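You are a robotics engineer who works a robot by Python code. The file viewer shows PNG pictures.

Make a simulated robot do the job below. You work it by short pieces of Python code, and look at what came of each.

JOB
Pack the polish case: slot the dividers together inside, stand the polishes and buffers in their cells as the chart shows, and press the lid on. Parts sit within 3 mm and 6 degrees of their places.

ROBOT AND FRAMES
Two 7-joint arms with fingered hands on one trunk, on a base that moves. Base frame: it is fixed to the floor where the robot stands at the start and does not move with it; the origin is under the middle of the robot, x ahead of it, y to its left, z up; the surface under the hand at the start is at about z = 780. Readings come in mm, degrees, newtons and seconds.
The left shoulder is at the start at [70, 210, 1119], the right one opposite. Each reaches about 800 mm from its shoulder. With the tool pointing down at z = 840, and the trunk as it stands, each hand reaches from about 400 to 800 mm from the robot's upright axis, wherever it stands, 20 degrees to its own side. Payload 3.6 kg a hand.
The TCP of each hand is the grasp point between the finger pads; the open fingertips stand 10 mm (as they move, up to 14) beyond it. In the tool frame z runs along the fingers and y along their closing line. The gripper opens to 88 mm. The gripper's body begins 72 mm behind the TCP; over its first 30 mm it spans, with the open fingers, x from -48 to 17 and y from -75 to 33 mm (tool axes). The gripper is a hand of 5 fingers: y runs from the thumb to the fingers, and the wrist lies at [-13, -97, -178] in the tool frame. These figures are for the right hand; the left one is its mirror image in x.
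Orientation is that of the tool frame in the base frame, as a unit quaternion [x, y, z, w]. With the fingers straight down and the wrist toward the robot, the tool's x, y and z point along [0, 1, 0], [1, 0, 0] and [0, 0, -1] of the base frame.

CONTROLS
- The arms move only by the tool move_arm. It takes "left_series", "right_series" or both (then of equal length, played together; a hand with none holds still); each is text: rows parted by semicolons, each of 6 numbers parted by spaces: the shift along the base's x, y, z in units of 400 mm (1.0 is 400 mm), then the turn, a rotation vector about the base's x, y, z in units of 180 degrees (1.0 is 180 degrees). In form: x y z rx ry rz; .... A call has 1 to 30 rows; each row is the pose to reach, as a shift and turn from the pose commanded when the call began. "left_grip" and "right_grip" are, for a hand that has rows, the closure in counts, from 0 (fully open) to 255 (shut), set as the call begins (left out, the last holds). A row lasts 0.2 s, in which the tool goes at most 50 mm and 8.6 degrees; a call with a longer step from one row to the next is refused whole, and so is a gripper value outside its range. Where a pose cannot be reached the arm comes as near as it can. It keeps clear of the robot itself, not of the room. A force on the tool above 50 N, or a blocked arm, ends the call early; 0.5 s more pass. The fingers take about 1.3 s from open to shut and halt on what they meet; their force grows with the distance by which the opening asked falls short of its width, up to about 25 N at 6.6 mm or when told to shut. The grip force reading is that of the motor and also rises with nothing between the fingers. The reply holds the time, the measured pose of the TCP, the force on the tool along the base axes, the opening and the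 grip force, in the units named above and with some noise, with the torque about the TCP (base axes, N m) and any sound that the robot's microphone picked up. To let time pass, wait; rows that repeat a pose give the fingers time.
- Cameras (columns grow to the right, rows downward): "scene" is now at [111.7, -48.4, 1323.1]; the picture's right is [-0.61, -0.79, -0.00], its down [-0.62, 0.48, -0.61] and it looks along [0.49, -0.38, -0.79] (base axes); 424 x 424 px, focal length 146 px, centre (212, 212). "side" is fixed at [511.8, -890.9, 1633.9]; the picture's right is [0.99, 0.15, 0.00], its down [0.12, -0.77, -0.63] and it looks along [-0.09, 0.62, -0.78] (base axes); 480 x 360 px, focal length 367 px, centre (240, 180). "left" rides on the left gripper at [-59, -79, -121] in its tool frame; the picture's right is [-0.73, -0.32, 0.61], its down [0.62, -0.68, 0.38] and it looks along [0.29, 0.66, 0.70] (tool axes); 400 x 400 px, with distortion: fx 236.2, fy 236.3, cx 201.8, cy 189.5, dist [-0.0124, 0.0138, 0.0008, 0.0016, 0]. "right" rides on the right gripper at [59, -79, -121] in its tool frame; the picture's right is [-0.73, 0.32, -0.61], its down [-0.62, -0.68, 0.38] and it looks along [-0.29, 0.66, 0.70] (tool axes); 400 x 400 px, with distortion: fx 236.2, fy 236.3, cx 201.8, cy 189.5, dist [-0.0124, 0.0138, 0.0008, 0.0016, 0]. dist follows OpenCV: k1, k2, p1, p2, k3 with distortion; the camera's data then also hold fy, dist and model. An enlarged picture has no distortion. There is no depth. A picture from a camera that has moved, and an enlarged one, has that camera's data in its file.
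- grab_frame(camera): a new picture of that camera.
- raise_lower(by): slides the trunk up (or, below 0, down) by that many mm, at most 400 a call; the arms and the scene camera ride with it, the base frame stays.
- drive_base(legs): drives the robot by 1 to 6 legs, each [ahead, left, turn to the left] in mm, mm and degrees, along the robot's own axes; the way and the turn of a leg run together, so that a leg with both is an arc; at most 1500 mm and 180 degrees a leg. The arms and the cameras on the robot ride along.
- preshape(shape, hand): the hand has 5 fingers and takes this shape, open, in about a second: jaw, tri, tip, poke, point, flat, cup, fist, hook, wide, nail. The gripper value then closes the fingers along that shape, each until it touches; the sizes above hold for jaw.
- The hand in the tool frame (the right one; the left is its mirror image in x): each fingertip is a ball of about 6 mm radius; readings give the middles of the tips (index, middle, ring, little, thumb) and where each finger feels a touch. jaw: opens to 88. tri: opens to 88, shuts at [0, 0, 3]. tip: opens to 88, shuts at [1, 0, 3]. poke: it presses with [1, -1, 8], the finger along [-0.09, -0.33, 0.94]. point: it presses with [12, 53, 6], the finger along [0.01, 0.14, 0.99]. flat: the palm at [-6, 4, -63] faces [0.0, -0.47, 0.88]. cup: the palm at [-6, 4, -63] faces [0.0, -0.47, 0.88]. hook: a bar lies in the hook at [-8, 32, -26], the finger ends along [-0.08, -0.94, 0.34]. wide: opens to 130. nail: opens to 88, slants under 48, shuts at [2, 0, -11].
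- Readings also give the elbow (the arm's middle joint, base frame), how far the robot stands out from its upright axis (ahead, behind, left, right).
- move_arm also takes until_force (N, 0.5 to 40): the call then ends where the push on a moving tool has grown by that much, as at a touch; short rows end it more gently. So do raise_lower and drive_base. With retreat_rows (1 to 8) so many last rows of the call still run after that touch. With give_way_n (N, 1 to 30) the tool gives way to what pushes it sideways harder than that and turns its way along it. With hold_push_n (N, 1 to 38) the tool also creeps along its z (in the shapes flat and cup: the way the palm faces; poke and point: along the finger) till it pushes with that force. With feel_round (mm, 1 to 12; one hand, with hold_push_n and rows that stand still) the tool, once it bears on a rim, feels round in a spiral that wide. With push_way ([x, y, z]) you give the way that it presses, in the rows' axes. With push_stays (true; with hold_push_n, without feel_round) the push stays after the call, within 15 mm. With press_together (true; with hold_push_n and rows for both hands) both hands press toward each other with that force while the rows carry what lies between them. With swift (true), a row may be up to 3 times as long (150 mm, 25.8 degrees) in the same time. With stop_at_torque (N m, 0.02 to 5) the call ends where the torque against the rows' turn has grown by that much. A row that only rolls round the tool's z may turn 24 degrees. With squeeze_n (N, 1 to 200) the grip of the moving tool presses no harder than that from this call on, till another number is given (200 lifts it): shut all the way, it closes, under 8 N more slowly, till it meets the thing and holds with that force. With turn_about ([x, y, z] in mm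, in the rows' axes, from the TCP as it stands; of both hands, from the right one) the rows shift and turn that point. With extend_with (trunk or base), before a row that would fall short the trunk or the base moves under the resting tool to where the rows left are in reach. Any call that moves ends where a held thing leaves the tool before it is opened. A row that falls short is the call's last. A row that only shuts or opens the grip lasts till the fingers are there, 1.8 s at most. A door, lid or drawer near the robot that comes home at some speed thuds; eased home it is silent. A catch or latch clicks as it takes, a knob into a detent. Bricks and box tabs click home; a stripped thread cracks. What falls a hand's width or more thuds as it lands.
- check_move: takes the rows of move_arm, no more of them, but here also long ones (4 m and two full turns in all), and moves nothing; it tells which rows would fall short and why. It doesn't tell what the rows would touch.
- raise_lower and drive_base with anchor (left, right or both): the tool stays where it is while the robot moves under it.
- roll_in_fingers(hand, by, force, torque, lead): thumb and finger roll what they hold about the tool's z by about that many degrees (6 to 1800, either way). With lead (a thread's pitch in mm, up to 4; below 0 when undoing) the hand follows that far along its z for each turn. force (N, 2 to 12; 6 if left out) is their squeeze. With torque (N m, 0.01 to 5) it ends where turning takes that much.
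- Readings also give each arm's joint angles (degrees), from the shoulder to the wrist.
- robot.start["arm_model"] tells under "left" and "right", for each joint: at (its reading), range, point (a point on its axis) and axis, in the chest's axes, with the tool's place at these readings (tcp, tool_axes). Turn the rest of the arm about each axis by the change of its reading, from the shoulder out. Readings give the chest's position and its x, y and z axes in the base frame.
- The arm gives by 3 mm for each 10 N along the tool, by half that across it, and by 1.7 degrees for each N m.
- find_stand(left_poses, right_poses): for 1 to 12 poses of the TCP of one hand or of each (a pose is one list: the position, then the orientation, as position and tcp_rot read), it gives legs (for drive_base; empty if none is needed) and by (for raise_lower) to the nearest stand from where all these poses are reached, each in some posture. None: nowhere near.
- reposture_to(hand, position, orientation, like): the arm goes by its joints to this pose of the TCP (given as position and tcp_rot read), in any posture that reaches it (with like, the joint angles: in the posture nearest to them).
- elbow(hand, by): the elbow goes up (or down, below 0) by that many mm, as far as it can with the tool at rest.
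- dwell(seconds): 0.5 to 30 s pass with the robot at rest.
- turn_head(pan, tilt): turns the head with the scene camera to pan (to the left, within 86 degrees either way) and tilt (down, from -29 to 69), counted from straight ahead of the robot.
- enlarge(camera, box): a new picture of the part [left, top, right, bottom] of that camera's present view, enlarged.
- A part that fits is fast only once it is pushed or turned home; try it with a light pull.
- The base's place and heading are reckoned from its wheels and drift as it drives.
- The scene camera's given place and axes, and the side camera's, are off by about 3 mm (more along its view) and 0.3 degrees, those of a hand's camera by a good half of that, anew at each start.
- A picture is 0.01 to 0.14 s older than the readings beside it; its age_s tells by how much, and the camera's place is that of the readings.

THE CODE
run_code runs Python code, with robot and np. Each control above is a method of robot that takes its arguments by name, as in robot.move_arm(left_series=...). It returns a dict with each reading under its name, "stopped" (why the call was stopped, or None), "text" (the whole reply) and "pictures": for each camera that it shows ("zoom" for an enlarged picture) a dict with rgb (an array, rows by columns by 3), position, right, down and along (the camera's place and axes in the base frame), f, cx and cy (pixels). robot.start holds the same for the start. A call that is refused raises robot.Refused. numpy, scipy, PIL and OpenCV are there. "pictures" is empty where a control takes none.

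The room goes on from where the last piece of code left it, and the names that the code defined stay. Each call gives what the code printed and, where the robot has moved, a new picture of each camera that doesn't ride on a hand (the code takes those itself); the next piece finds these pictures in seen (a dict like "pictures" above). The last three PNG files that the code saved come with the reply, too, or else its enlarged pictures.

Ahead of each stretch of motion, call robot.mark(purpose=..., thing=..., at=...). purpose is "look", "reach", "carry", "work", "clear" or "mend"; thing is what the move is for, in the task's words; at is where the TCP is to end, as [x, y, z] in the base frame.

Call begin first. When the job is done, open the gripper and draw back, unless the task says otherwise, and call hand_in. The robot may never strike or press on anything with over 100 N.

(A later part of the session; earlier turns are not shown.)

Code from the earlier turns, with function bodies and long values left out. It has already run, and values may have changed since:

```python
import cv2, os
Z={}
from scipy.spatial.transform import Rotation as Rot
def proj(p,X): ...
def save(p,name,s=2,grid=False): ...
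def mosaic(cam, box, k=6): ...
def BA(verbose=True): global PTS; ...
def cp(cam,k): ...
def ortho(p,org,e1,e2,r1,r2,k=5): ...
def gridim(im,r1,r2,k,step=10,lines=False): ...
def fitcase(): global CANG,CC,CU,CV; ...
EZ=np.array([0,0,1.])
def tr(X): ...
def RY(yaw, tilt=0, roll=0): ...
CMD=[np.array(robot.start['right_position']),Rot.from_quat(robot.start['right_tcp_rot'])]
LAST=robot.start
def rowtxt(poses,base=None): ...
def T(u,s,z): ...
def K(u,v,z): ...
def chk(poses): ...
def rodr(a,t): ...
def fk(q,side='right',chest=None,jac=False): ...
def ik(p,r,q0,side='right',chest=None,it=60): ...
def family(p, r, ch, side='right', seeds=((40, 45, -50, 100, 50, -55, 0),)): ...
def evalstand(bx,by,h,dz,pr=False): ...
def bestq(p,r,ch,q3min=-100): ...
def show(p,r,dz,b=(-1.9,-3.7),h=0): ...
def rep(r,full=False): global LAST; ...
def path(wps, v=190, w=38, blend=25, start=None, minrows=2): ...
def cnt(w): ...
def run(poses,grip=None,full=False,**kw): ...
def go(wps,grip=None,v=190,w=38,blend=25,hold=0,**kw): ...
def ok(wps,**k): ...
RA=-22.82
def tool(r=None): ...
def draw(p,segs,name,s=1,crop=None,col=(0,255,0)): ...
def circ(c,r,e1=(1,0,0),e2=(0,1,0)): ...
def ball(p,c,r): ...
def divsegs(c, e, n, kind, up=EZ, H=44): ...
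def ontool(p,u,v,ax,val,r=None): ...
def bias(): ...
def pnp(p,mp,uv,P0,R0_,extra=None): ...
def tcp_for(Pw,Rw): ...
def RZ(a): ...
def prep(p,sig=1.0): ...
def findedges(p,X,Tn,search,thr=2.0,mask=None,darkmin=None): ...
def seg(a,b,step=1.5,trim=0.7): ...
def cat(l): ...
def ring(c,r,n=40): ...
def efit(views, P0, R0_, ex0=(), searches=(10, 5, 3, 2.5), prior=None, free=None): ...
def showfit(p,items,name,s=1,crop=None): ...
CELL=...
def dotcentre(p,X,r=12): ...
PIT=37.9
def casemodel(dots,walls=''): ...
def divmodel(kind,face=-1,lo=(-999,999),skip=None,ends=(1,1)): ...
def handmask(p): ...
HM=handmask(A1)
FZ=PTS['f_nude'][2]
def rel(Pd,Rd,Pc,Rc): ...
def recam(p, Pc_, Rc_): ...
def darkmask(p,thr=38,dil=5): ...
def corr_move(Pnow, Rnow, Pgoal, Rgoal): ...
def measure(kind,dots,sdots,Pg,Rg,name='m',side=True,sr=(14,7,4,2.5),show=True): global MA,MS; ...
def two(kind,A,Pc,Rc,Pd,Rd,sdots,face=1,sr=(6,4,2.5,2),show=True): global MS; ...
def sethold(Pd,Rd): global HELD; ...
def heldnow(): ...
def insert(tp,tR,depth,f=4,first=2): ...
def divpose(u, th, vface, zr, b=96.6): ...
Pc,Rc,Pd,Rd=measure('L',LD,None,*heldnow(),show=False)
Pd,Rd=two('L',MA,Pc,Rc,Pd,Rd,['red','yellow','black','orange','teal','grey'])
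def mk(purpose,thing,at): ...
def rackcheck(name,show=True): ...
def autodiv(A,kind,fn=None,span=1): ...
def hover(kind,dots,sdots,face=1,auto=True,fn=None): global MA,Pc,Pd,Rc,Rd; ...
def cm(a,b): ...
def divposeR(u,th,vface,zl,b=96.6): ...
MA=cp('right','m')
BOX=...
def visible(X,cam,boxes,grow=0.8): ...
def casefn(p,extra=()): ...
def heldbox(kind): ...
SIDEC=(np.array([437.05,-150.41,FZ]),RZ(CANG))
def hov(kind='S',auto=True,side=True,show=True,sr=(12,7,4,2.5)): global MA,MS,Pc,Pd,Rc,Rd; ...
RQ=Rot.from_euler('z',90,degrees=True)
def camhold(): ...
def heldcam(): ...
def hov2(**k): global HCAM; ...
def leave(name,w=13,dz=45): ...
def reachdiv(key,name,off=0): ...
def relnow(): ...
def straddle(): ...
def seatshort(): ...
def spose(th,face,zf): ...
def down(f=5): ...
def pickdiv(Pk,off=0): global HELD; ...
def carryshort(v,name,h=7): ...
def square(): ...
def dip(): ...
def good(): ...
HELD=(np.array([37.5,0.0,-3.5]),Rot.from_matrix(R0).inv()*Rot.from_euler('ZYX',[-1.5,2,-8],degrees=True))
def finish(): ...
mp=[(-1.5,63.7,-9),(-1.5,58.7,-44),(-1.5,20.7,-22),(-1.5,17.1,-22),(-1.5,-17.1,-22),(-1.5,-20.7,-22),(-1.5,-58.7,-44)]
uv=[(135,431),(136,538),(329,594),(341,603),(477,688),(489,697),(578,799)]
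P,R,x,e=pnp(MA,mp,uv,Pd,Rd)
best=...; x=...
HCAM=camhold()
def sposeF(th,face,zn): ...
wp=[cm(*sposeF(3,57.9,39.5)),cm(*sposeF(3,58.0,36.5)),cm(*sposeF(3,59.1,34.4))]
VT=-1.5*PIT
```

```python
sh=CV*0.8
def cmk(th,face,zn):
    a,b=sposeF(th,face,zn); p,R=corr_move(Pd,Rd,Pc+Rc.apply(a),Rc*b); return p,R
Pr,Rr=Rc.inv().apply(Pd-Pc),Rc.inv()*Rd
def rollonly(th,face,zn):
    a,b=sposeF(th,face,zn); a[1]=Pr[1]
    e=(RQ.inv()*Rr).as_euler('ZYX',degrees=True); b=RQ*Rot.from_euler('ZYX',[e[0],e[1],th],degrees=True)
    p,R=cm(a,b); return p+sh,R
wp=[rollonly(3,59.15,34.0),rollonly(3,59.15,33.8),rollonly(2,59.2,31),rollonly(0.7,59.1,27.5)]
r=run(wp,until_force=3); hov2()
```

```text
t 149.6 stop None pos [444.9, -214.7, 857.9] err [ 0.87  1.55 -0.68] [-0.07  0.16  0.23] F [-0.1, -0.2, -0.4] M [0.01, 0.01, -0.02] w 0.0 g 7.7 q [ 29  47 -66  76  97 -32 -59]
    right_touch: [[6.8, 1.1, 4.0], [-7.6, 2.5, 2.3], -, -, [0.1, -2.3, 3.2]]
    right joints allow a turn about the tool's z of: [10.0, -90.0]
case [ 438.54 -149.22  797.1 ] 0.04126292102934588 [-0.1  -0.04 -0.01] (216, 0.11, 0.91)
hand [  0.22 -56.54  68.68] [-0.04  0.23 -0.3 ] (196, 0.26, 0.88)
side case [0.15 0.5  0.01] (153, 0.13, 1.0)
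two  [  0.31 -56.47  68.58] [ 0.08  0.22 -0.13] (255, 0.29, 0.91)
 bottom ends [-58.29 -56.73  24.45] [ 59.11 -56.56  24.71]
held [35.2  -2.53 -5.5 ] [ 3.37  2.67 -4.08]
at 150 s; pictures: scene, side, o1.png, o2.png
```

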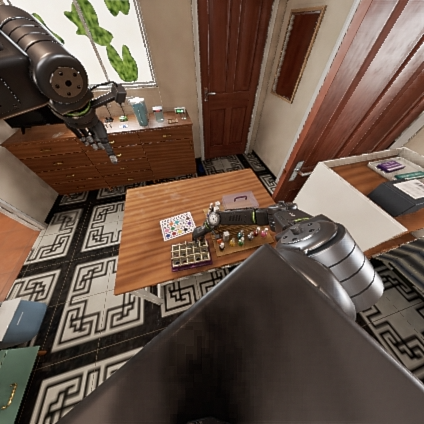

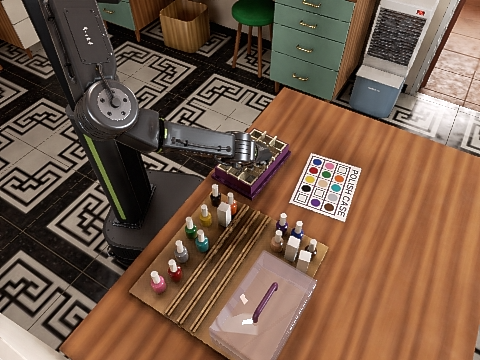

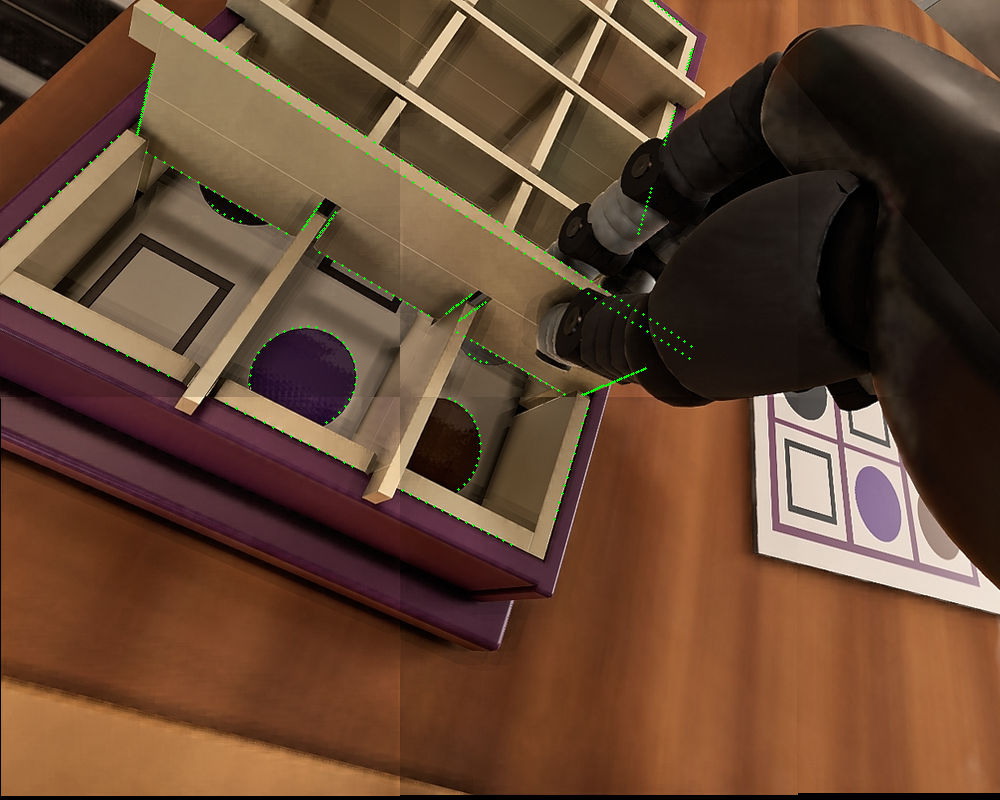

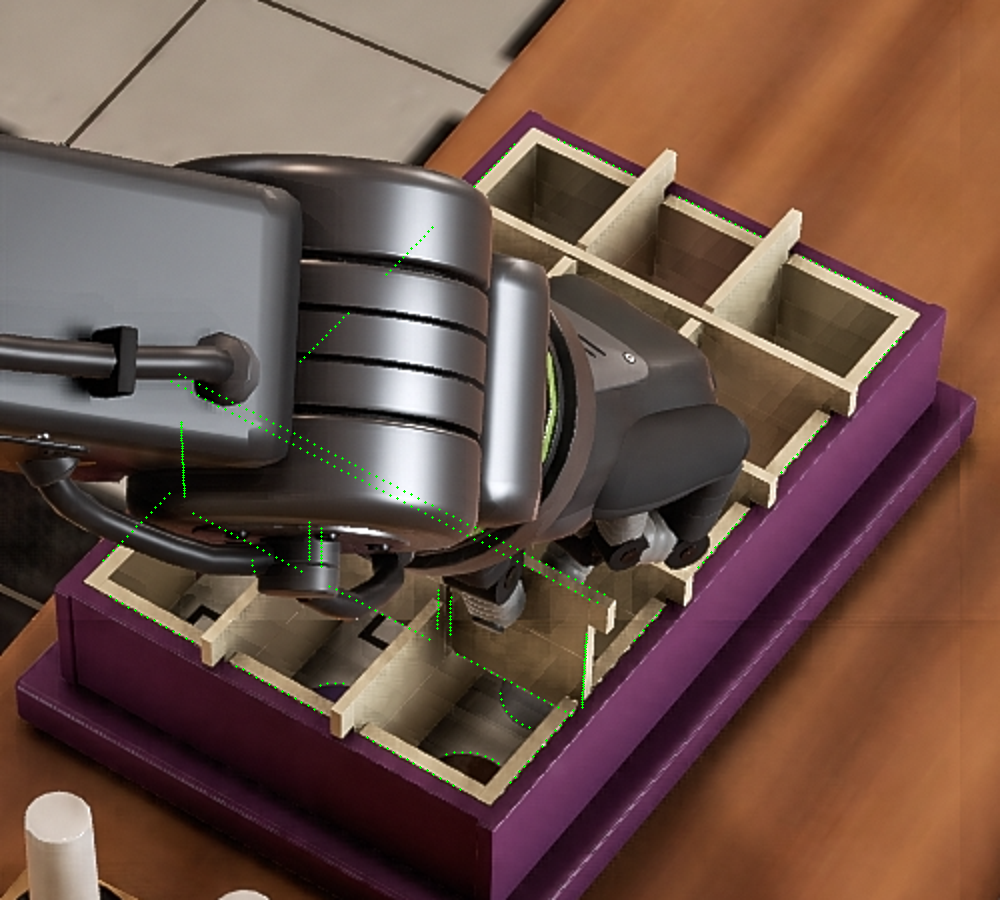

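```python
VT=-56.7
r=down(); VT=-1.5*PIT
if not r['stopped']:
    BOX.append(((-63.7,VT-1.5,0),(63.7,VT+1.5,44)))
    leave('fourth short divider',dz=55)
    Z['m']=mosaic('right',[0,100,266,366],k=4.5); A=cp('right','m')
    sg=[]
    for v in(-1.5,-.5,.5,1.5): sg+=[[K(-63.7,v*PIT+d,FZ+44),K(63.7,v*PIT+d,FZ+44)] for d in(-1.5,1.5)]
    for u in(-.5,.5): sg+=[[K(u*PIT+d,-101.6,FZ+44),K(u*PIT+d,101.6,FZ+44)] for d in(-1.5,1.5)]
    GRID=sg; draw(A,sg,'o1')
```

```text
t 151.8 stop None pos [445.2, -214.8, 834.2] err [1.56 1.56 0.67] [-0.32  0.15  0.31] F [-0.3, -0.9, -0.4] M [0.01, 0.0, -0.01] w 0.0 g 8.3 q [ 27  43 -64  70 100 -32 -66]
    right_touch: [[7.4, 1.5, 4.5], [-7.5, 1.8, 2.9], -, -, [0.3, -2.1, 2.8]]
    right joints allow a turn about the tool's z of: [10.0, -70.0]
t 153.9 stop None pos [443.5, -213.6, 886.1] err [-0.14  2.76 -2.43] [-0.5  -0.04  0.31] F [-0.1, -0.4, -0.3] M [0.0, 0.0, 0.01] w 13.6 g 0.1 q [ 30  51 -66  83  92 -33 -52]
    right joints allow a turn about the tool's z of: [10.0, -130.0]
at 154 s; pictures: scene, side, o2.png, o1.png
```

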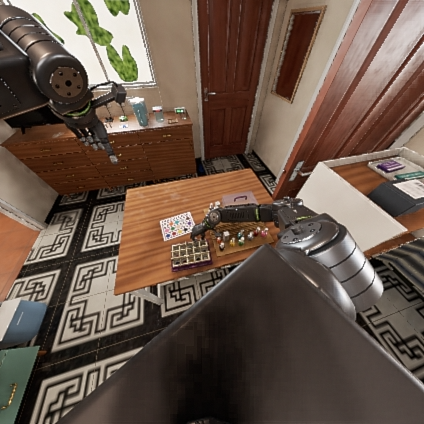

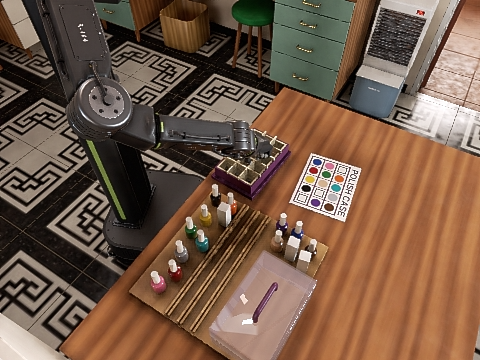

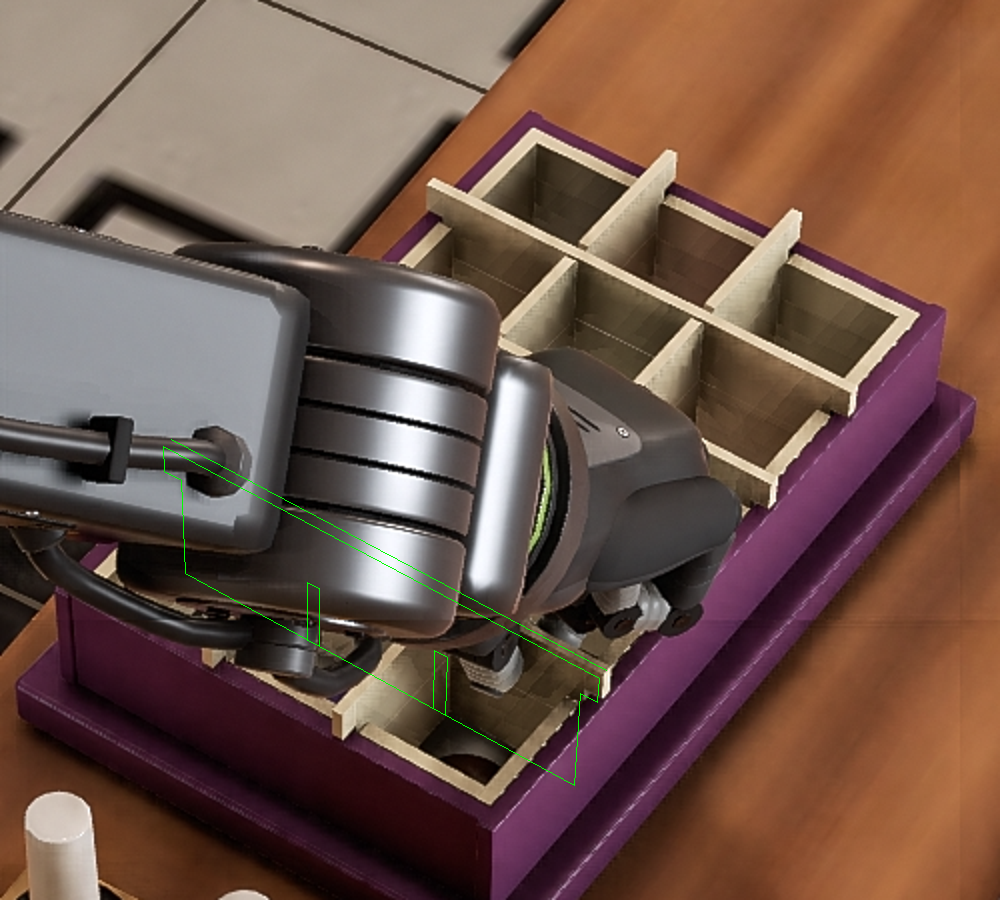

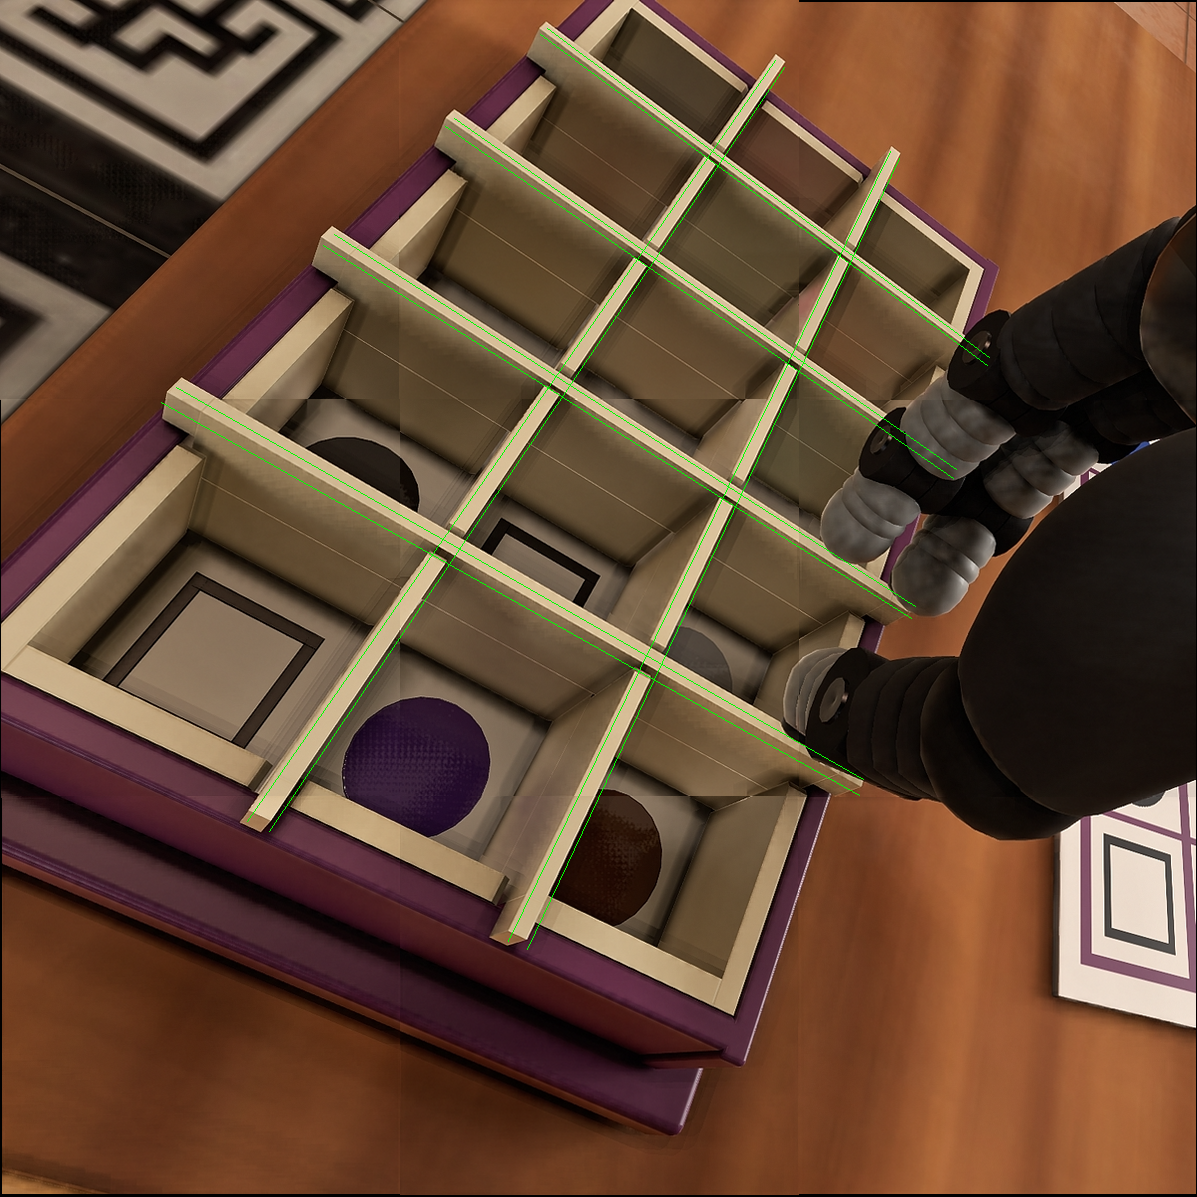

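```python
def bottlefn(p,P,R,cap=True,top=True,zcut=0,dims=None):
    cam=R.inv().apply(p['position']-P)   # origin: bottom centre
    a0=np.arctan2(cam[1],cam[0]); dist=np.hypot(*cam[:2])
    def fn(e):
        rb,rc,H=(e if len(e) else (BD['rb'],BD['rc'],BD['H'])); l=[]
        for r_,rn,z0,z1 in ((rb,BD['rb'],max(3,zcut),33),)+(((rc,BD['rc'],49,73),) if cap else ()):
            da=np.arccos(rn/dist)
            for sg in(1,-1):
                d=np.array([np.cos(a0+sg*da),np.sin(a0+sg*da),0]); x,t=seg((0,0,z0),(0,0,z1),1.0); l.append((x+d*r_,t))
        if zcut==0:
            da=np.arccos(BD['rb']/dist)*0.85; t=a0+np.linspace(-da,da,30); l.append((np.c_[(rb-0.3)*np.cos(t),(rb-0.3)*np.sin(t),0*t+0.6],np.c_[-np.sin(t),np.cos(t),0*t]))
        if top:
            t=a0+np.pi+np.linspace(-1.3,1.3,24); l.append((np.c_[(rc-0.3)*np.cos(t),(rc-0.3)*np.sin(t),0*t+H-0.2],np.c_[-np.sin(t),np.cos(t),0*t]))
        return cat(l)
    return fn
BD=dict(rb=14.7,rc=7.2,H=76); TZ=790.
ims=[]
for n,views in (('yellow',[('right','trayR2'),('side','trayS1'),('scene','trayC')]),('pink',[('right','trayR2'),('side','trayS2'),('scene','trayC')]),('purple',[('right','trayR1'),('side','trayS1'),('scene','trayC')])):
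    P=np.r_[PTS['t_'+n][:2],TZ]; vs=[(cp(c,k),) for c,k in views]
    vs=[(p,bottlefn(p,P,Rot.identity()),None,1) for (p,) in vs]
    P2,R2,x,st=efit(vs,P,Rot.identity(),[14.7,7.2,76],searches=(7,4,2.5),free=[0,1,2,6,7,8]); print(n,P2,x[6:],st)
    p=vs[0][0]; u,v=proj(p,P+EZ*38)[0]; ims.append(showfit(p,[P2+vs[0][1](x[6:])[0]],None,1.2,(int(u-170),int(v-170),int(u+170),int(v+170))))
save(np.hstack(ims),'o1',1)
def boxfn(p,P,R,topedges=True,bottom=True,zcut=0):
    cam=R.inv().apply(p['position']-P)
    def fn(e):
        h,H=(e if len(e) else (BF['h'],BF['H'])); l=[]; h0=BF['h']
        fv={(ax,sg):cam[ax]*sg>h0 for ax in(0,1) for sg in(1,-1)}
        for sx in(1,-1):
            for sy in(1,-1):
                if fv[(0,sx)]!=fv[(1,sy)]:
                    x,t=seg((0,0,max(3,zcut)),(0,0,70),1.2); l.append((x+np.array([sx,sy,0])*(h-0.35),t))
        for (ax,sg),f in fv.items():
            a=np.zeros(3);b=np.zeros(3); a[1-ax]=-10;b[1-ax]=10; x,t=seg(a,b,0.8); n=np.zeros(3); n[ax]=sg
            if f and bottom and zcut==0: l.append((x+n*(h-0.35)+[0,0,0.35],t))
            if not f and topedges: l.append((x+n*(h-0.35)+[0,0,H-0.35],t))
        return cat(l)
    return fn
BF=dict(h=12.7,H=74); BUF={}; ims=[]
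for n,(u,s,a),views in (('B1',(-59.3,68.6,5),[('right','trayR1'),('side','trayS1'),('scene','trayC')]),('B2',(137,66.5,3),[('right','h1b'),('side','trayS1'),('scene','trayC'),('right','trayR1')]),('B3',(175.5,85.5,10),[('right','h1b'),('side','trayS1'),('scene','trayC')])):
    P=T(u,s,TZ); R=RZ(RA+a); vs=[(p,boxfn(p,P,R,bottom=(n=='B1')),None,1) for p in [cp(c,k) for c,k in views]]
    P2,R2,x,st=efit(vs,P,R,[12.7,74],searches=(8,5,3,2.5),free=[0,1,5,6,7]); print(n,tr(P2),a+x[5],x[6:],st); BUF[n]=(P2,RA+a+x[5])
    p=vs[1][0]; u,v=proj(p,P+EZ*38)[0]; ims.append(showfit(p,[P2+R2.apply(vs[1][1](x[6:])[0])],None,2,(int(u-100),int(v-100),int(u+100),int(v+100))))
save(np.hstack(ims),'o2',1)
```

```text
yellow [ 340.73 -377.79  793.4 ] [15.38  7.65 73.35] (487, 0.21, 0.98)
pink [ 269.62 -572.83  792.68] [15.39  7.66 73.52] (483, 0.5, 0.8)
purple [ 542.62 -374.35  792.28] [15.28  7.61 74.5 ] (454, 0.45, 0.81)
Traceback (most recent call last):
  File "code79", line 24, in <module>
    save(np.hstack(ims),'o1',1)
         ~~~~~~~~~^^^^^
ValueError: all the input array dimensions except for the concatenation axis must match exactly, but along dimension 0, the array at index 0 has size 406 and the array at index 1 has size 408
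at 154 s; pictures: none, as the robot has not moved
```

```python
def hs(ims):
    h=min(i.shape[0] for i in ims); return np.hstack([i[:h] for i in ims])
save(hs(ims),'o1',1)
TZ=791.; BD=dict(rb=15.35,rc=7.65,H=75.2)
def boxfn(p,P,R,topedges=True,bottom=True,zcut=0):
    cam=R.inv().apply(p['position']-P)
    def fn(e):
        h,H=(e if len(e) else (BF['h'],BF['H'])); l=[]; h0=BF['h']
        fv={(ax,sg):cam[ax]*sg>h0 for ax in(0,1) for sg in(1,-1)}
        for sx in(1,-1):
            for sy in(1,-1):
                if fv[(0,sx)]!=fv[(1,sy)]:
                    x,t=seg((0,0,max(3,zcut)),(0,0,69),1.2); l.append((x+np.array([sx,sy,0])*(h-0.35),t))
        for (ax,sg),f in fv.items():
            a=np.zeros(3);b=np.zeros(3); a[1-ax]=-10;b[1-ax]=10; x,t=seg(a,b,0.8); n=np.zeros(3); n[ax]=sg
            if f and bottom and zcut==0: l.append((x+n*(h-0.35)+[0,0,0.35],t))
            if not f and topedges: l.append((x+n*(h-0.35)+[0,0,H-0.35],t))
        return cat(l)
    return fn
BF=dict(h=12.7,H=73); BUF={}; ims=[]
for n,(u,s,a),views in (('B1',(-59.3,68.6,5),[('right','trayR1'),('side','trayS1'),('scene','trayC')]),('B2',(137,66.5,3),[('right','h1b'),('side','trayS1'),('scene','trayC'),('right','trayR1')]),('B3',(175.5,85.5,10),[('right','h1b'),('side','trayS1'),('scene','trayC')])):
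    P=T(u,s,TZ); R=RZ(RA+a); vs=[(p,boxfn(p,P,R,bottom=(n=='B1')),None,1) for p in [cp(c,k) for c,k in views]]
    P2,R2,x,st=efit(vs,P,R,[12.7,73],searches=(8,5,3,2.5),free=[0,1,5,6,7]); print(n,tr(P2),a+x[5],x[6:],st); BUF[n]=(P2,RA+a+x[5])
    p=vs[1][0]; u,v=proj(p,P+EZ*38)[0].astype(int); ims.append(showfit(p,[P2+R2.apply(vs[1][1](x[6:])[0])],None,2,(u-100,v-100,u+100,v+100)))
save(hs(ims),'o2',1)
for dz in (150,200,270):
    print('dz',dz)
    for n,p,r in (('brown',T(177,44,860),RY(RA)),('brown-10',T(177,44,860),RY(RA+15)),('B3',T(175,86,859),RY(RA+10)),('pink',T(-93,303,860),RY(-15)),('pinkup',T(-93,303,965),RY(-15)),('blackup',T(-115,27,965),RY(10)),('B1up',T(-59,69,965),RY(RA+5)),('c-2',K(-38,-76,965),RY(CANG+45)),('c-2b',K(-38,-76,965),RY(CANG+90)),('c0',K(-38,0,965),RY(CANG+45)),('blue45',K(-38,76,965),RY(CANG+45)),('blue75',K(-38,76,965),RY(CANG+75)),('Bc',K(38,76,865),RY(CANG+90))):
        print('  %-9s'%n,show(p,r,dz))
```

```text
B1 [-59.18  68.23 791.  ] 4.010365881185867 [12.94 73.68] (616, 0.31, 0.84)
B2 [137.34  67.07 791.  ] 4.755982403549802 [12.79 73.9 ] (487, 0.51, 0.77)
B3 [176.23  86.48 791.  ] 12.602487789310743 [13.   73.37] (439, 0.39, 0.78)
dz 150
  brown     m 46 [ 64  51 -92  60  52 -35  57] [ 266 -426 1173]
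  brown-10  m 50 [ 60  52 -84  57  68 -29  25] [ 258 -429 1165]
  B3        m 46 [ 52  54 -72  57  63 -32  25] [ 236 -440 1153]
  pink      m 27 [-38  32  46  99  59 -54 -20] [ -65 -388 1061]
  pinkup    m 18 [-48  39  59 111  66 -63  -9] [ -83 -420 1109]
  blackup   m  5 [-27  40  19 139  42 -75  10] [  -5 -413 1054]
  B1up      m 11 [-28  65  12 133  32 -70  56] [  38 -487 1146]
  c-2       m  2 [ -7  46 -13 142  30 -79  26] [  75 -424 1051]
  c-2b      m 14 [  4  61 -18 130  72 -64 -22] [ 110 -470 1114]
  c0        m  8 [ 49  57 -75 136  29 -72  62] [ 221 -448 1150]
  blue45    m 11 [  74   42 -100  126   32  -70   78] [ 310 -388 1198]
  blue75    m 22 [ 60  47 -81 122  49 -56  30] [ 273 -413 1160]
  Bc        m 49 [ 66  41 -98  91  81 -31 -16] [ 299 -387 1165]
dz 200
  brown     m 46 [ 60  44 -95  48  55 -28  56] [ 280 -399 1198]
  brown-10  m 42 [ 41  39 -42  44  54 -35   4] [ 253 -383 1143]
  B3        m 42 [  61   48 -100   44   84  -18   21] [ 269 -414 1204]
  pink      m 32 [-33  30  42  91  58 -49 -27] [ -50 -375 1092]
  pinkup    m 21 [-42  35  52 107  61 -60 -14] [ -75 -402 1131]
  blackup   m 11 [-29  38  14 133  37 -66   8] [ -18 -403 1099]
  B1up      m 17 [-26  62   3 127  24 -64  57] [  36 -479 1179]
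  c-2       m  8 [-12  44 -16 136  24 -70  24] [  55 -416 1094]
  c-2b      m 19 [ 14  68 -41 125  71 -47 -22] [ 126 -484 1196]
  c0        m 14 [ 43  55 -77 130  21 -67  63] [ 211 -443 1178]
  blue45    m 14 [ 65  40 -98 121  24 -67  77] [ 299 -384 1210]
  blue75    m 27 [ 55  46 -84 117  43 -50  30] [ 267 -406 1188]
  Bc        m 52 [ 58  38 -93  82  81 -29 -24] [ 291 -371 1179]
dz 270
  brown     none
  brown-10  none
  B3        none
  pink      m 40 [-26  28  36  76  62 -41 -38] [ -23 -367 1144]
  pinkup    m 28 [-38  33  44  97  60 -51 -20] [ -64 -390 1183]
  blackup   m 21 [-28  27  11 123  32 -59  -4] [ -29 -353 1138]
  B1up      m 27 [-19  63 -16 117  14 -54  66] [  52 -477 1243]
  c-2       m 18 [-17  34 -14 126  19 -61  13] [  22 -372 1134]
  c-2b      m 29 [  2  56 -33 115  66 -49 -33] [ 103 -452 1205]
  c0        m 24 [ 51  52 -97 120  10 -57  76] [ 235 -430 1253]
  blue45    m 20 [ 54  38 -96 111  15 -61  76] [ 280 -373 1234]
  blue75    m 37 [ 49  42 -86 107  36 -42  29] [ 258 -392 1229]
  Bc        m 53 [ 50  30 -91  67  91 -25 -41] [ 285 -337 1209]
at 154 s; pictures: o1.png, o2.png
```

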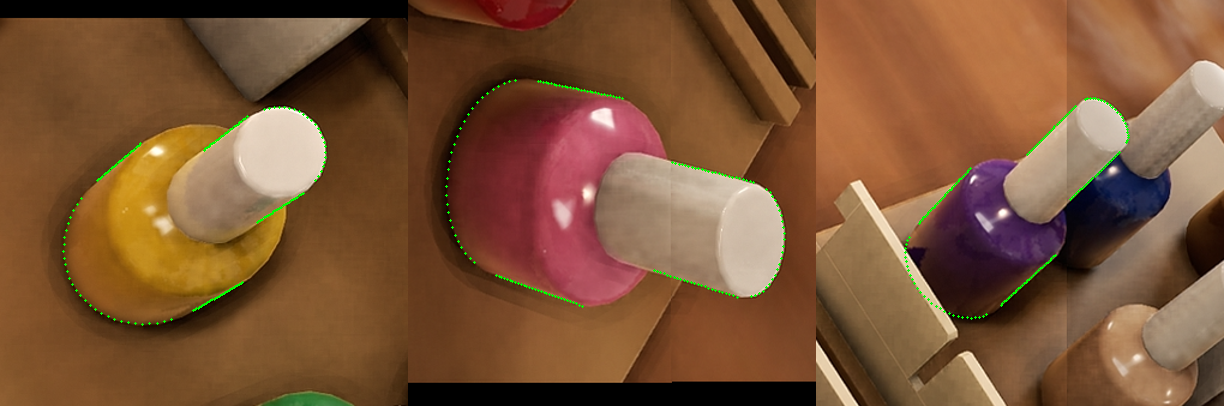

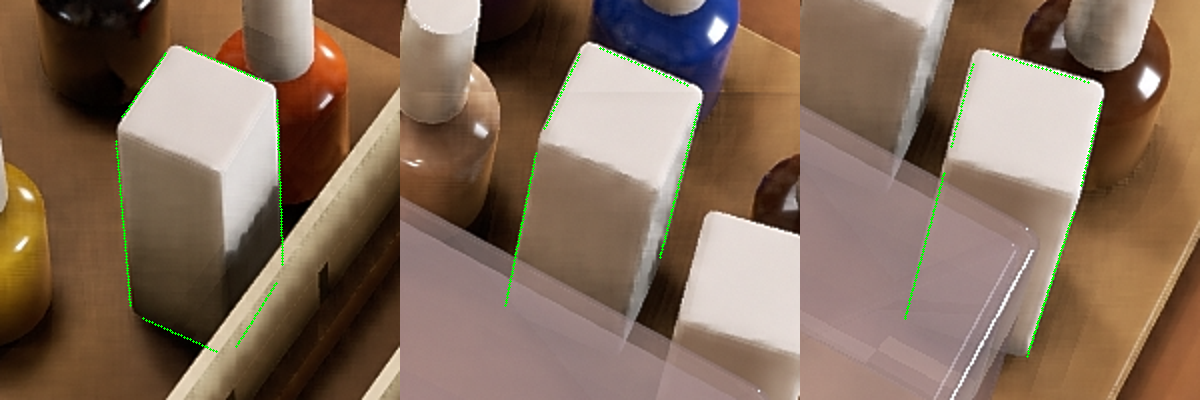

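```python
BF=dict(h=12.95,H=73.7); BD=dict(rb=15.35,rc=7.65,H=75.5)
MOUNT=np.array([58.6,-79.2,-121.0])
ITEM={n:(np.r_[PTS['t_'+n][:2],TZ],None) for n in CELL}; ITEM.update(BUF)
SLOT=dict(CELL); SLOT.update(B1=(-1,-2),B3=(0,-1),B2=(1,2))
NAME=lambda n:'buffer' if n[0]=='B' else n+' polish'
HT=lambda n:BF['H'] if n[0]=='B' else BD['H']
def itemfn(n,p,P,R,**k): return boxfn(p,P,R,**k) if n[0]=='B' else bottlefn(p,P,R,**k)
def camtool(raw):
    Rm=tool()[1]; return np.array(raw['position'])-Rm@MOUNT,Rm
def hmask(A):
    m=darkmask(A,thr=34,dil=4)&cv2.dilate(HM.astype(np.uint8),np.ones((161,161),np.uint8)).astype(bool)
    P,Rm=camtool(Z['m']); mm=np.zeros(m.shape,np.uint8)
    for i in(0,1,4):
        c=P+Rm@np.array(LAST['right_fingertips'][i]); u,v=proj(A,c)[0]; cv2.circle(mm,(int(u),int(v)),36,1,-1)
    poly=np.array([(640,740),(640,540),(770,440),(850,415),(1010,470),(1200,530),(1200,1200),(1085,1200),(1060,1060),(900,900),(860,822),(690,860),(620,830)]); cv2.fillPoly(mm,[poly.astype(np.int32)],1)
    return m|(mm>0)
def reach(n,yaw,w,zc=935):
    P,a=ITEM[n]; top=TZ+HT(n); mk('reach',NAME(n),np.r_[P[:2],top-4.5]); R=RY(yaw)
    wp=[(np.r_[P[:2],max(zc,CMD[0][2])],R),(np.r_[P[:2],top+28],R)]
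    if CMD[0][2]<zc-8: wp=[(np.r_[CMD[0][:2]+(P[:2]-CMD[0][:2])*0.08,zc],CMD[1])]+wp
    ps=path(wp,v=180,w=40,blend=20); t=robot.check_move(right_series=rowtxt(ps[:30]))['text'].split('\n')[0]
    if 'fall short' in t: print(t); return None
    run(ps+[ps[-1]],grip=cnt(w)); return look(n)
def look(n):
    P,a=ITEM[n]; Z['m']=mosaic('right',[0,0,400,400],k=3); A=cp('right','m'); R=RZ(a or 0); fn=itemfn(n,A,P,R)
    P2,R2,x,st=efit([(A,fn,hmask(A),1)],P,R,searches=(12,7,4,2.5),free=[0,1,5] if a is not None else [0,1])
    Pt,Rm=camtool(Z['m']); d=P2-Pt; print(n,'moved',x[[0,1,5]],st,'rel tcp',d)
    u,v=proj(A,P+EZ*45)[0].astype(int); showfit(A,[P2+R2.apply(fn(())[0])],'o1',1,(u-330,v-330,u+330,v+330))
    return dict(n=n,d=d,R=R2,st=st,x=x,P=P2,fine=st[0]>45 and st[2]>0.75 and np.hypot(*x[:2])<4)
mk('reach','buffer',np.r_[ITEM['B1'][0][:2],860])
r=robot.raise_lower(by=-55,anchor='right'); rep(r); print(r['chest position'])
CMD[0]=CMD[0]+np.array([0.8,0.6,-0.3])
L_=reach('B1',ITEM['B1'][1],36)
```

```text
t 155.4 stop None pos [444.0, -214.2, 886.1] err [ 0.36  2.16 -2.43] [-0.27 -0.1   0.3 ] F [-0.7, 0.0, -0.4] M [0.02, 0.03, 0.01] w 13.6 g 0.0 q [ 34  57 -67  94  89 -35 -41]
[3.2, -1.4, 1335.4]
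t 159.1 stop None pos [390.2, -366.1, 890.1] err [ 0.16  3.31 -2.6 ] [-0.07  0.09  0.42] F [0.3, 0.9, 0.5] M [-0.01, 0.01, 0.04] w 35.0 g 0.1 q [  5  73 -50 114   8 -50  88]
    right joints allow a turn about the tool's z of: [30.0, -40.0]
B1 moved [ 0.32  0.69 -5.  ] (161, 0.24, 0.76) rel tcp [ -0.21  -1.99 -97.7 ]
at 159 s; pictures: scene, side, o1.png
```

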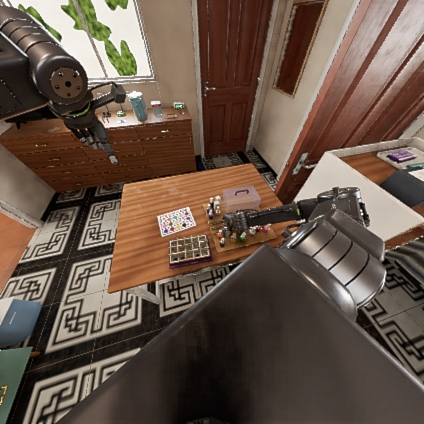

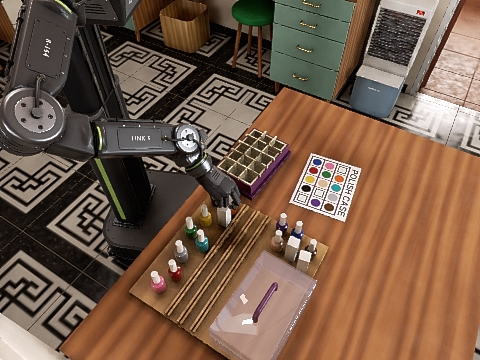

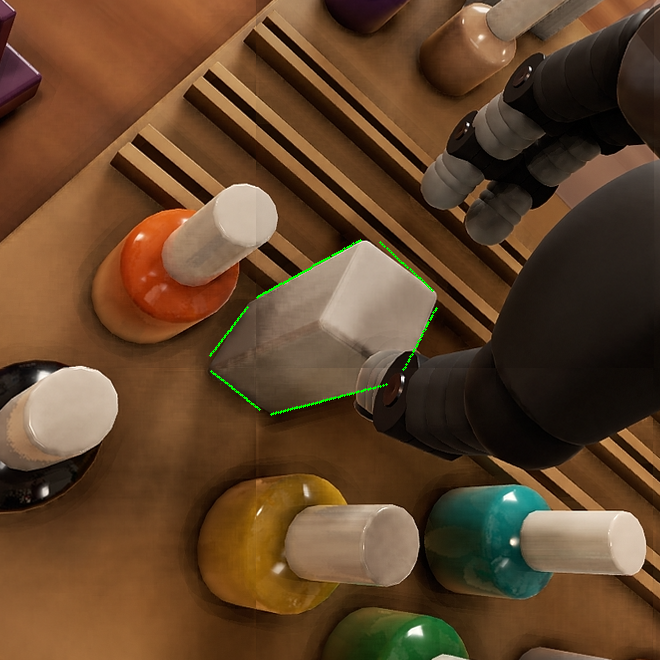

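```python
def grasp(L,sq=7,depth=4.0):
    global HELD,HCAM
    n=L['n']; P,Rm=tool(); p=CMD[0]+L['d']+EZ*(HT(n)-depth)+Rm[:,1]*0.9
    go([(p,CMD[1])],v=80)
    r=run([tuple(CMD)]*2,grip=255,squeeze_n=sq); print(r['right_fingertips'])
    a=ITEM[n][1]; Rm=tool()[1]; yaw=np.degrees(np.arctan2(Rm[1,1],Rm[0,1]))
    HELD=(np.array([0,-1.0,HT(n)-depth]),Rot.from_matrix(Rm).inv()*RZ(a if a is not None else yaw))
    return r
def carry(n,yaw,h=9,zc=None):
    i,j=SLOT[n]; c=K(i*PIT,j*PIT,FZ); mk('carry',NAME(n),c+EZ*(HT(n)-4)); zc=zc or 893+HT(n)-4
    tp,tR=tcp_for(c+EZ*(44+h),RZ(yaw))
    wp=[(np.r_[CMD[0][:2],zc],CMD[1]),(np.r_[tp[:2],zc],tR),(tp,tR)]
    ps=path(wp,v=170,w=40,blend=[15,12]); t=robot.check_move(right_series=rowtxt(ps[:30]))['text'].split('\n')[0]
    if 'fall short' in t: print(t); return None
    return run(ps+[ps[-1]]*2)
PLACED=[]
def gridfn(p,extra):
    cam=RZ(CANG).inv().apply(p['position']-(CC+EZ*FZ)); l=[]
    for sg in(1,-1):
        for j in range(-2,3): l.append(seg((sg*59.5,j*PIT-13,33.2),(sg*59.5,j*PIT+13,33.2),2))
        for i in range(-1,2): l.append(seg((i*PIT-13,sg*97.5,33.2),(i*PIT+13,sg*97.5,33.2),2))
    X2,T2=cat(l); g=visible(X2+[0,0,1],cam,BOX[4:]+extra); l=[]
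    for d in(-1.5,1.5):
        for v in(-1.5,-.5,.5,1.5):
            for i in range(-1,2): l.append(seg((i*PIT-14,v*PIT+d,44),(i*PIT+14,v*PIT+d,44),2.5))
        for u in(-.5,.5):
            for j in range(-2,3): l.append(seg((u*PIT+d,j*PIT-14,44),(u*PIT+d,j*PIT+14,44),2.5))
    X3,T3=cat(l); g3=visible(X3,cam,extra)
    XX,TT=np.vstack([X2[g],X3[g3]]),np.vstack([T2[g],T3[g3]]); return lambda e:(XX,TT)
def itemboxes(n,c):
    if n[0]=='B': return [(c+[-14,-14,0],c+[14,14,74])]
    return [(c+[-14.5,-14.5,0],c+[14.5,14.5,42]),(c+[-8,-8,0],c+[8,8,76])]
def see(n,zcut=0,sr=(16,10,6,4,2.5),side=True):
    global MA,Pc,Rc,Pd,Rd,HM2
    Z['m']=mosaic('right',[0,0,400,400],k=3); MA=A=cp('right','m'); HM2=hm=hmask(A)
    Pt,Rm=camtool(Z['m']); P=Pt+Rm@HELD[0]; R=Rot.from_matrix(Rm)*HELD[1]
    ex=sum([itemboxes(m,np.array([SLOT[m][0]*PIT,SLOT[m][1]*PIT,0])) for m in PLACED],[])
    c=RZ(CANG).inv().apply(P-(CC+EZ*FZ)); ex+=[(a-3,b+3) for a,b in itemboxes(n,c)]
    cf=gridfn(A,ex); best=None
    for dx,dy in((0,0),(1.5,0),(-1.5,0),(0,1.5),(0,-1.5)):
        q=efit([(A,cf,hm,1)],CC+EZ*FZ+[dx,dy+1,0],RZ(CANG),free=[0,1,2,5],searches=(7,4,2.5),prior=[1,1,.3,1,1,.03]); sc=q[3][0]*q[3][2]/(0.3+q[3][1])
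        if best is None or sc>best[0]: best=(sc,q)
        if q[3][2]>0.85 and q[3][1]<0.5: break
    Pc,Rc,x,st=best[1]; print('case',Pc,round(x[5],2),st)
    # fit about the grip point so the prior holds the top between the fingers
    g=np.array([0,0,HT(n)-7.]); fn0=itemfn(n,A,P,R,zcut=zcut); sh=lambda f:(lambda e:(f(e)[0]-g,f(e)[1])); fn=sh(fn0); G=P+R.apply(g)
    fr=[0,1,2,3,4,5] if n[0]=='B' else [0,1,2,3,4]; best=None
    for tx,ty in((0,0),(3,0),(-3,0),(0,3),(0,-3)):
        q=efit([(A,fn,hm,1)],G,R*Rot.from_euler('xy',[tx,ty],degrees=True),searches=sr,free=fr,prior=[.6,.6,.6,5,5,3]); sc=q[3][0]*q[3][2]/(0.3+q[3][1])
        if best is None or sc>best[0]: best=(sc,q)
        if q[3][2]>0.95 and q[3][1]<0.25 and q[3][0]>70: break
    G2,R2,x,st=best[1]; i,j=SLOT[n]; cell=np.array([i*PIT,j*PIT,0])
    def pr(tag,Gr,Rr,st): print(tag,'bottom',Gr-Rr.apply(g)-cell,'grip',Gr-cell,'axis',np.degrees(Rr.apply([0,0,1])[:2]),'yaw',round((Rr.as_euler('ZYX',degrees=True)[0]+45)%90-45,1),st)
    Gr,Rr=Rc.inv().apply(G2-Pc),Rc.inv()*R2; pr('hand',Gr,Rr,st)
    V1=recam(A,Pc,Rc); u,v=proj(V1,Gr-Rr.apply(g*0.7))[0].astype(int); f1=sh(itemfn(n,V1,Gr-Rr.apply(g),Rr,zcut=zcut))
    Z['ms']=mosaic('side',[210,110,290,200]); AS=cp('side','ms'); V2=recam(AS,SIDEC[0]+[0.14,0.45,0],SIDEC[1]); f2=sh(itemfn(n,V2,Gr-Rr.apply(g),Rr,zcut=zcut))
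    if side:
        G3,R3,x,st2=efit([(V1,f1,hm,1),(V2,f2,darkmask(AS,dil=5) if n not in('black','brown') else darkmask(AS,thr=0),1)],Gr,Rr,searches=(3,2.5,2),free=fr,prior=[.8,.8,.8,5,5,3]); pr('two ',G3,R3,st2); Gr,Rr=G3,R3
    Pd,Rd=Pc+Rc.apply(Gr-Rr.apply(g)),Rc*Rr
    globals()['HELD']=(Rm.T@(Pd-Pt),Rot.from_matrix(Rm).inv()*Rd); print('held',HELD[0],'axis in tool',np.degrees(HELD[1].apply([0,0,1])[:2]))
    u2,v2=proj(V2,Gr-Rr.apply(g*0.7))[0].astype(int)
    save(hs([showfit(V1,[Gr+Rr.apply(f1(())[0]),cf(())[0]],None,1,(u-330,v-330,u+330,v+330)),showfit(V2,[Gr+Rr.apply(f2(())[0])],None,3,(u2-90,v2-110,u2+90,v2+110))]),'o1',1)
    return dict(e=Gr-Rr.apply(g)-cell,Rr=Rr,st=st)
r=grasp(L_)
r=carry('B1',CANG+90)
if r: S_=see('B1')
```

```text
t 160.0 stop None pos [390.2, -370.7, 862.6] err [-0.48  0.98 -2.1 ] [0.03 0.16 0.26] F [0.3, 0.0, -0.5] M [0.01, -0.01, -0.01] w 35.0 g 0.0 q [  4  69 -51 109   5 -48  88]
    right joints allow a turn about the tool's z of: [40.0, -40.0]
t 161.4 stop None pos [390.2, -370.8, 862.7] err [-0.48  0.88 -2.  ] [-0.07  0.09  0.16] F [0.0, -0.4, 1.1] M [0.01, -0.02, -0.04] w 22.7 g 7.1 q [  4  70 -51 109   5 -48  88]
    right_mean force: [0.18, -0.19, -0.1]
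    right_touch: [[7.4, 11.8, 2.5], [-6.4, 11.9, 2.2], -, -, [0.0, -14.1, 2.0]]
    right joints allow a turn about the tool's z of: [40.0, -40.0]
[[6.7, 16.0, 3.0], [-7.0, 16.9, 2.6], [-20.4, -5.9, -49.0], [-29.8, -7.7, -54.5], [0.0, -17.9, 2.0]]
t 165.6 stop None pos [370.4, -196.9, 919.6] err [ 0.93  3.01 -0.41] [-0.4  -0.06 -0.07] F [-0.1, -0.3, 0.6] M [0.0, 0.0, 0.01] w 21.5 g 7.0 q [ 26  66 -63 116  65 -36 -20]
    right_mean force: [0.17, 0.18, -0.5]
    right_touch: [[6.9, 12.2, 3.6], [-6.8, 11.8, 3.3], -, -, [0.6, -14.1, 2.7]]
    right joints allow a turn about the tool's z of: [80.0, -210.0]
case [ 437.7  -148.68  796.99] 0.08 (254, 0.32, 0.86)
hand bottom [ 0.06  3.63 48.97] grip [ -0.32   5.01 115.65] axis [-0.32  1.18] yaw 1.4 (157, 0.1, 0.96)
two  bottom [-0.25  3.28 50.4 ] grip [ -1.22   3.2  117.09] axis [-0.82 -0.07] yaw 1.4 (285, 0.22, 0.91)
held [-0.32 -0.08 72.31] axis in tool [ 0.5  -0.47]
at 166 s; pictures: scene, side, o1.png
```

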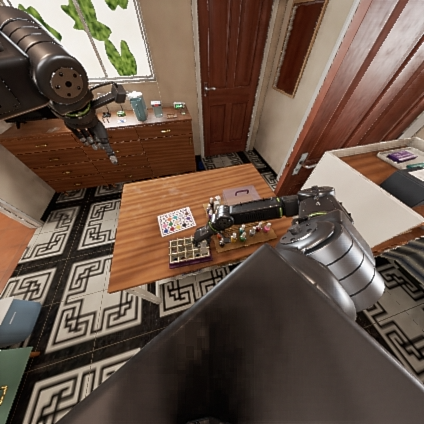

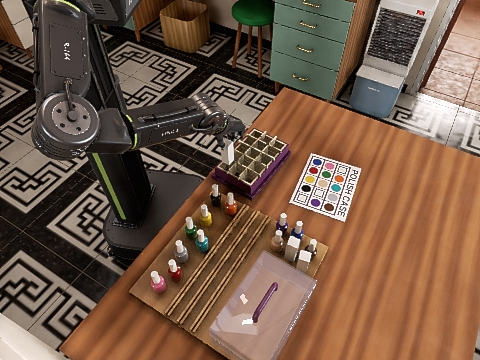

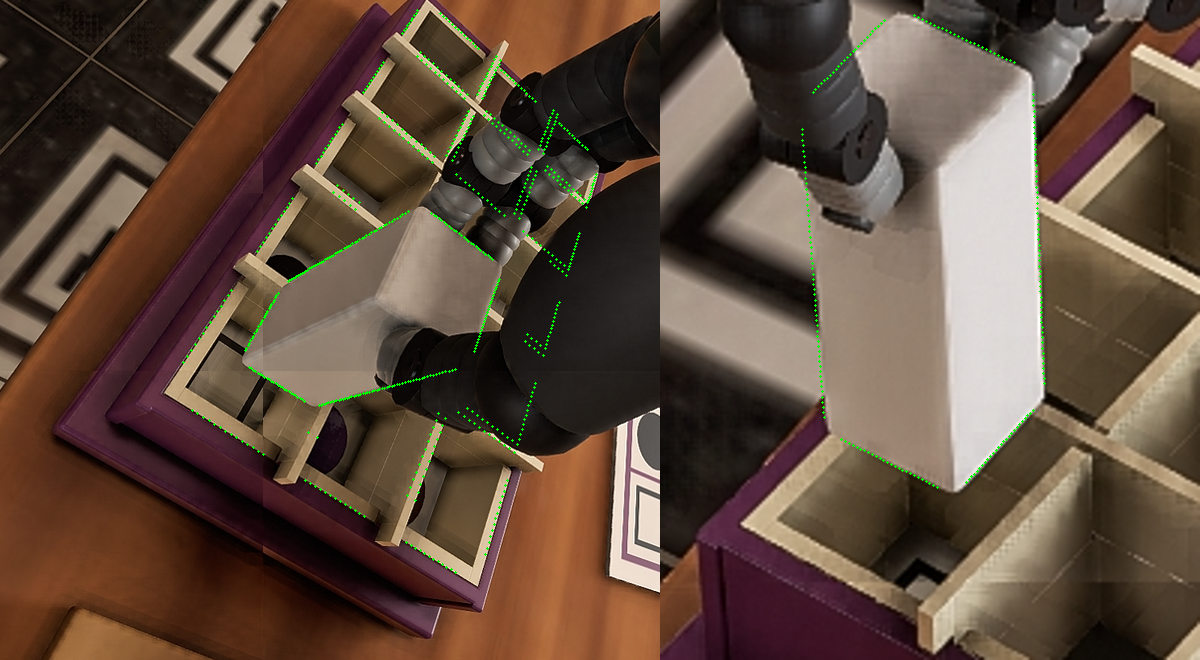

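```python
import inspect
print(CMD[0], CMD[1].as_rotvec(degrees=True), LAST['text'])
```

```text
[ 369.47 -199.91  920.01] [ 41.28 175.12  -0.14] clock: 165.6
left_position: [566.1, -54.2, 1335.1]
left_tcp_rot: [0.707, 0.708, 0.0, -0.001]
left_ft_force: [-1.0, -0.2, -1.0]
left_mean force: [-0.09, -0.12, 0.21]
left_torque: [0.0, -0.01, -0.02]
left_gripper_width: 87.7
left_grasp_force: 0.0
left_shape: jaw
left_fingertips: [[-5.1, 48.9, 1.4], [8.8, 50.0, 2.7], [22.4, 49.7, 0.0], [35.7, 47.6, -16.3], [-0.6, -50.0, 0.9]]
left_joint angles: [119.2, 7.6, -97.0, 78.1, 83.9, -80.6, 71.4]
left_elbow: [342.6, 221.2, 1484.8]
right_position: [370.4, -196.9, 919.6]
right_tcp_rot: [0.23, 0.973, -0.004, 0.002]
right_ft_force: [-0.1, -0.3, 0.6]
right_mean force: [0.17, 0.18, -0.5]
right_torque: [0.0, 0.0, 0.01]
right_gripper_width: 21.5
right_grasp_force: 7.0
right_shape: tri
right_fingertips: [[7.0, 15.9, 3.4], [-6.3, 16.6, 3.3], [-20.9, -4.2, -55.8], [-31.5, -4.9, -58.8], [0.0, -17.9, 2.0]]
right_touch: [[6.9, 12.2, 3.6], [-6.8, 11.8, 3.3], -, -, [0.6, -14.1, 2.7]]
right_joint angles: [25.7, 65.9, -63.3, 116.5, 65.2, -35.9, -20.4]
right_elbow: [148.3, -481.7, 1208.9]
right joints allow a turn about the tool's z of: [80.0, -210.0]
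trunk travel left (down, up): [-871.0, 69.0]
robot x, y, heading: [-1.9, -3.7, 0.1]
stands out: [630.0, 267.0, 285.0, 554.0]
chest position: [3.8, -2.5, 1337.4]
chest axes: [[1.0, 0.0, -0.0026], [0.0, 1.0, 0.0013], [0.0026, -0.0013, 1.0]]
head pan, tilt: [-37.9, 51.9]
at 166 s; pictures: none, as the robot has not moved
```

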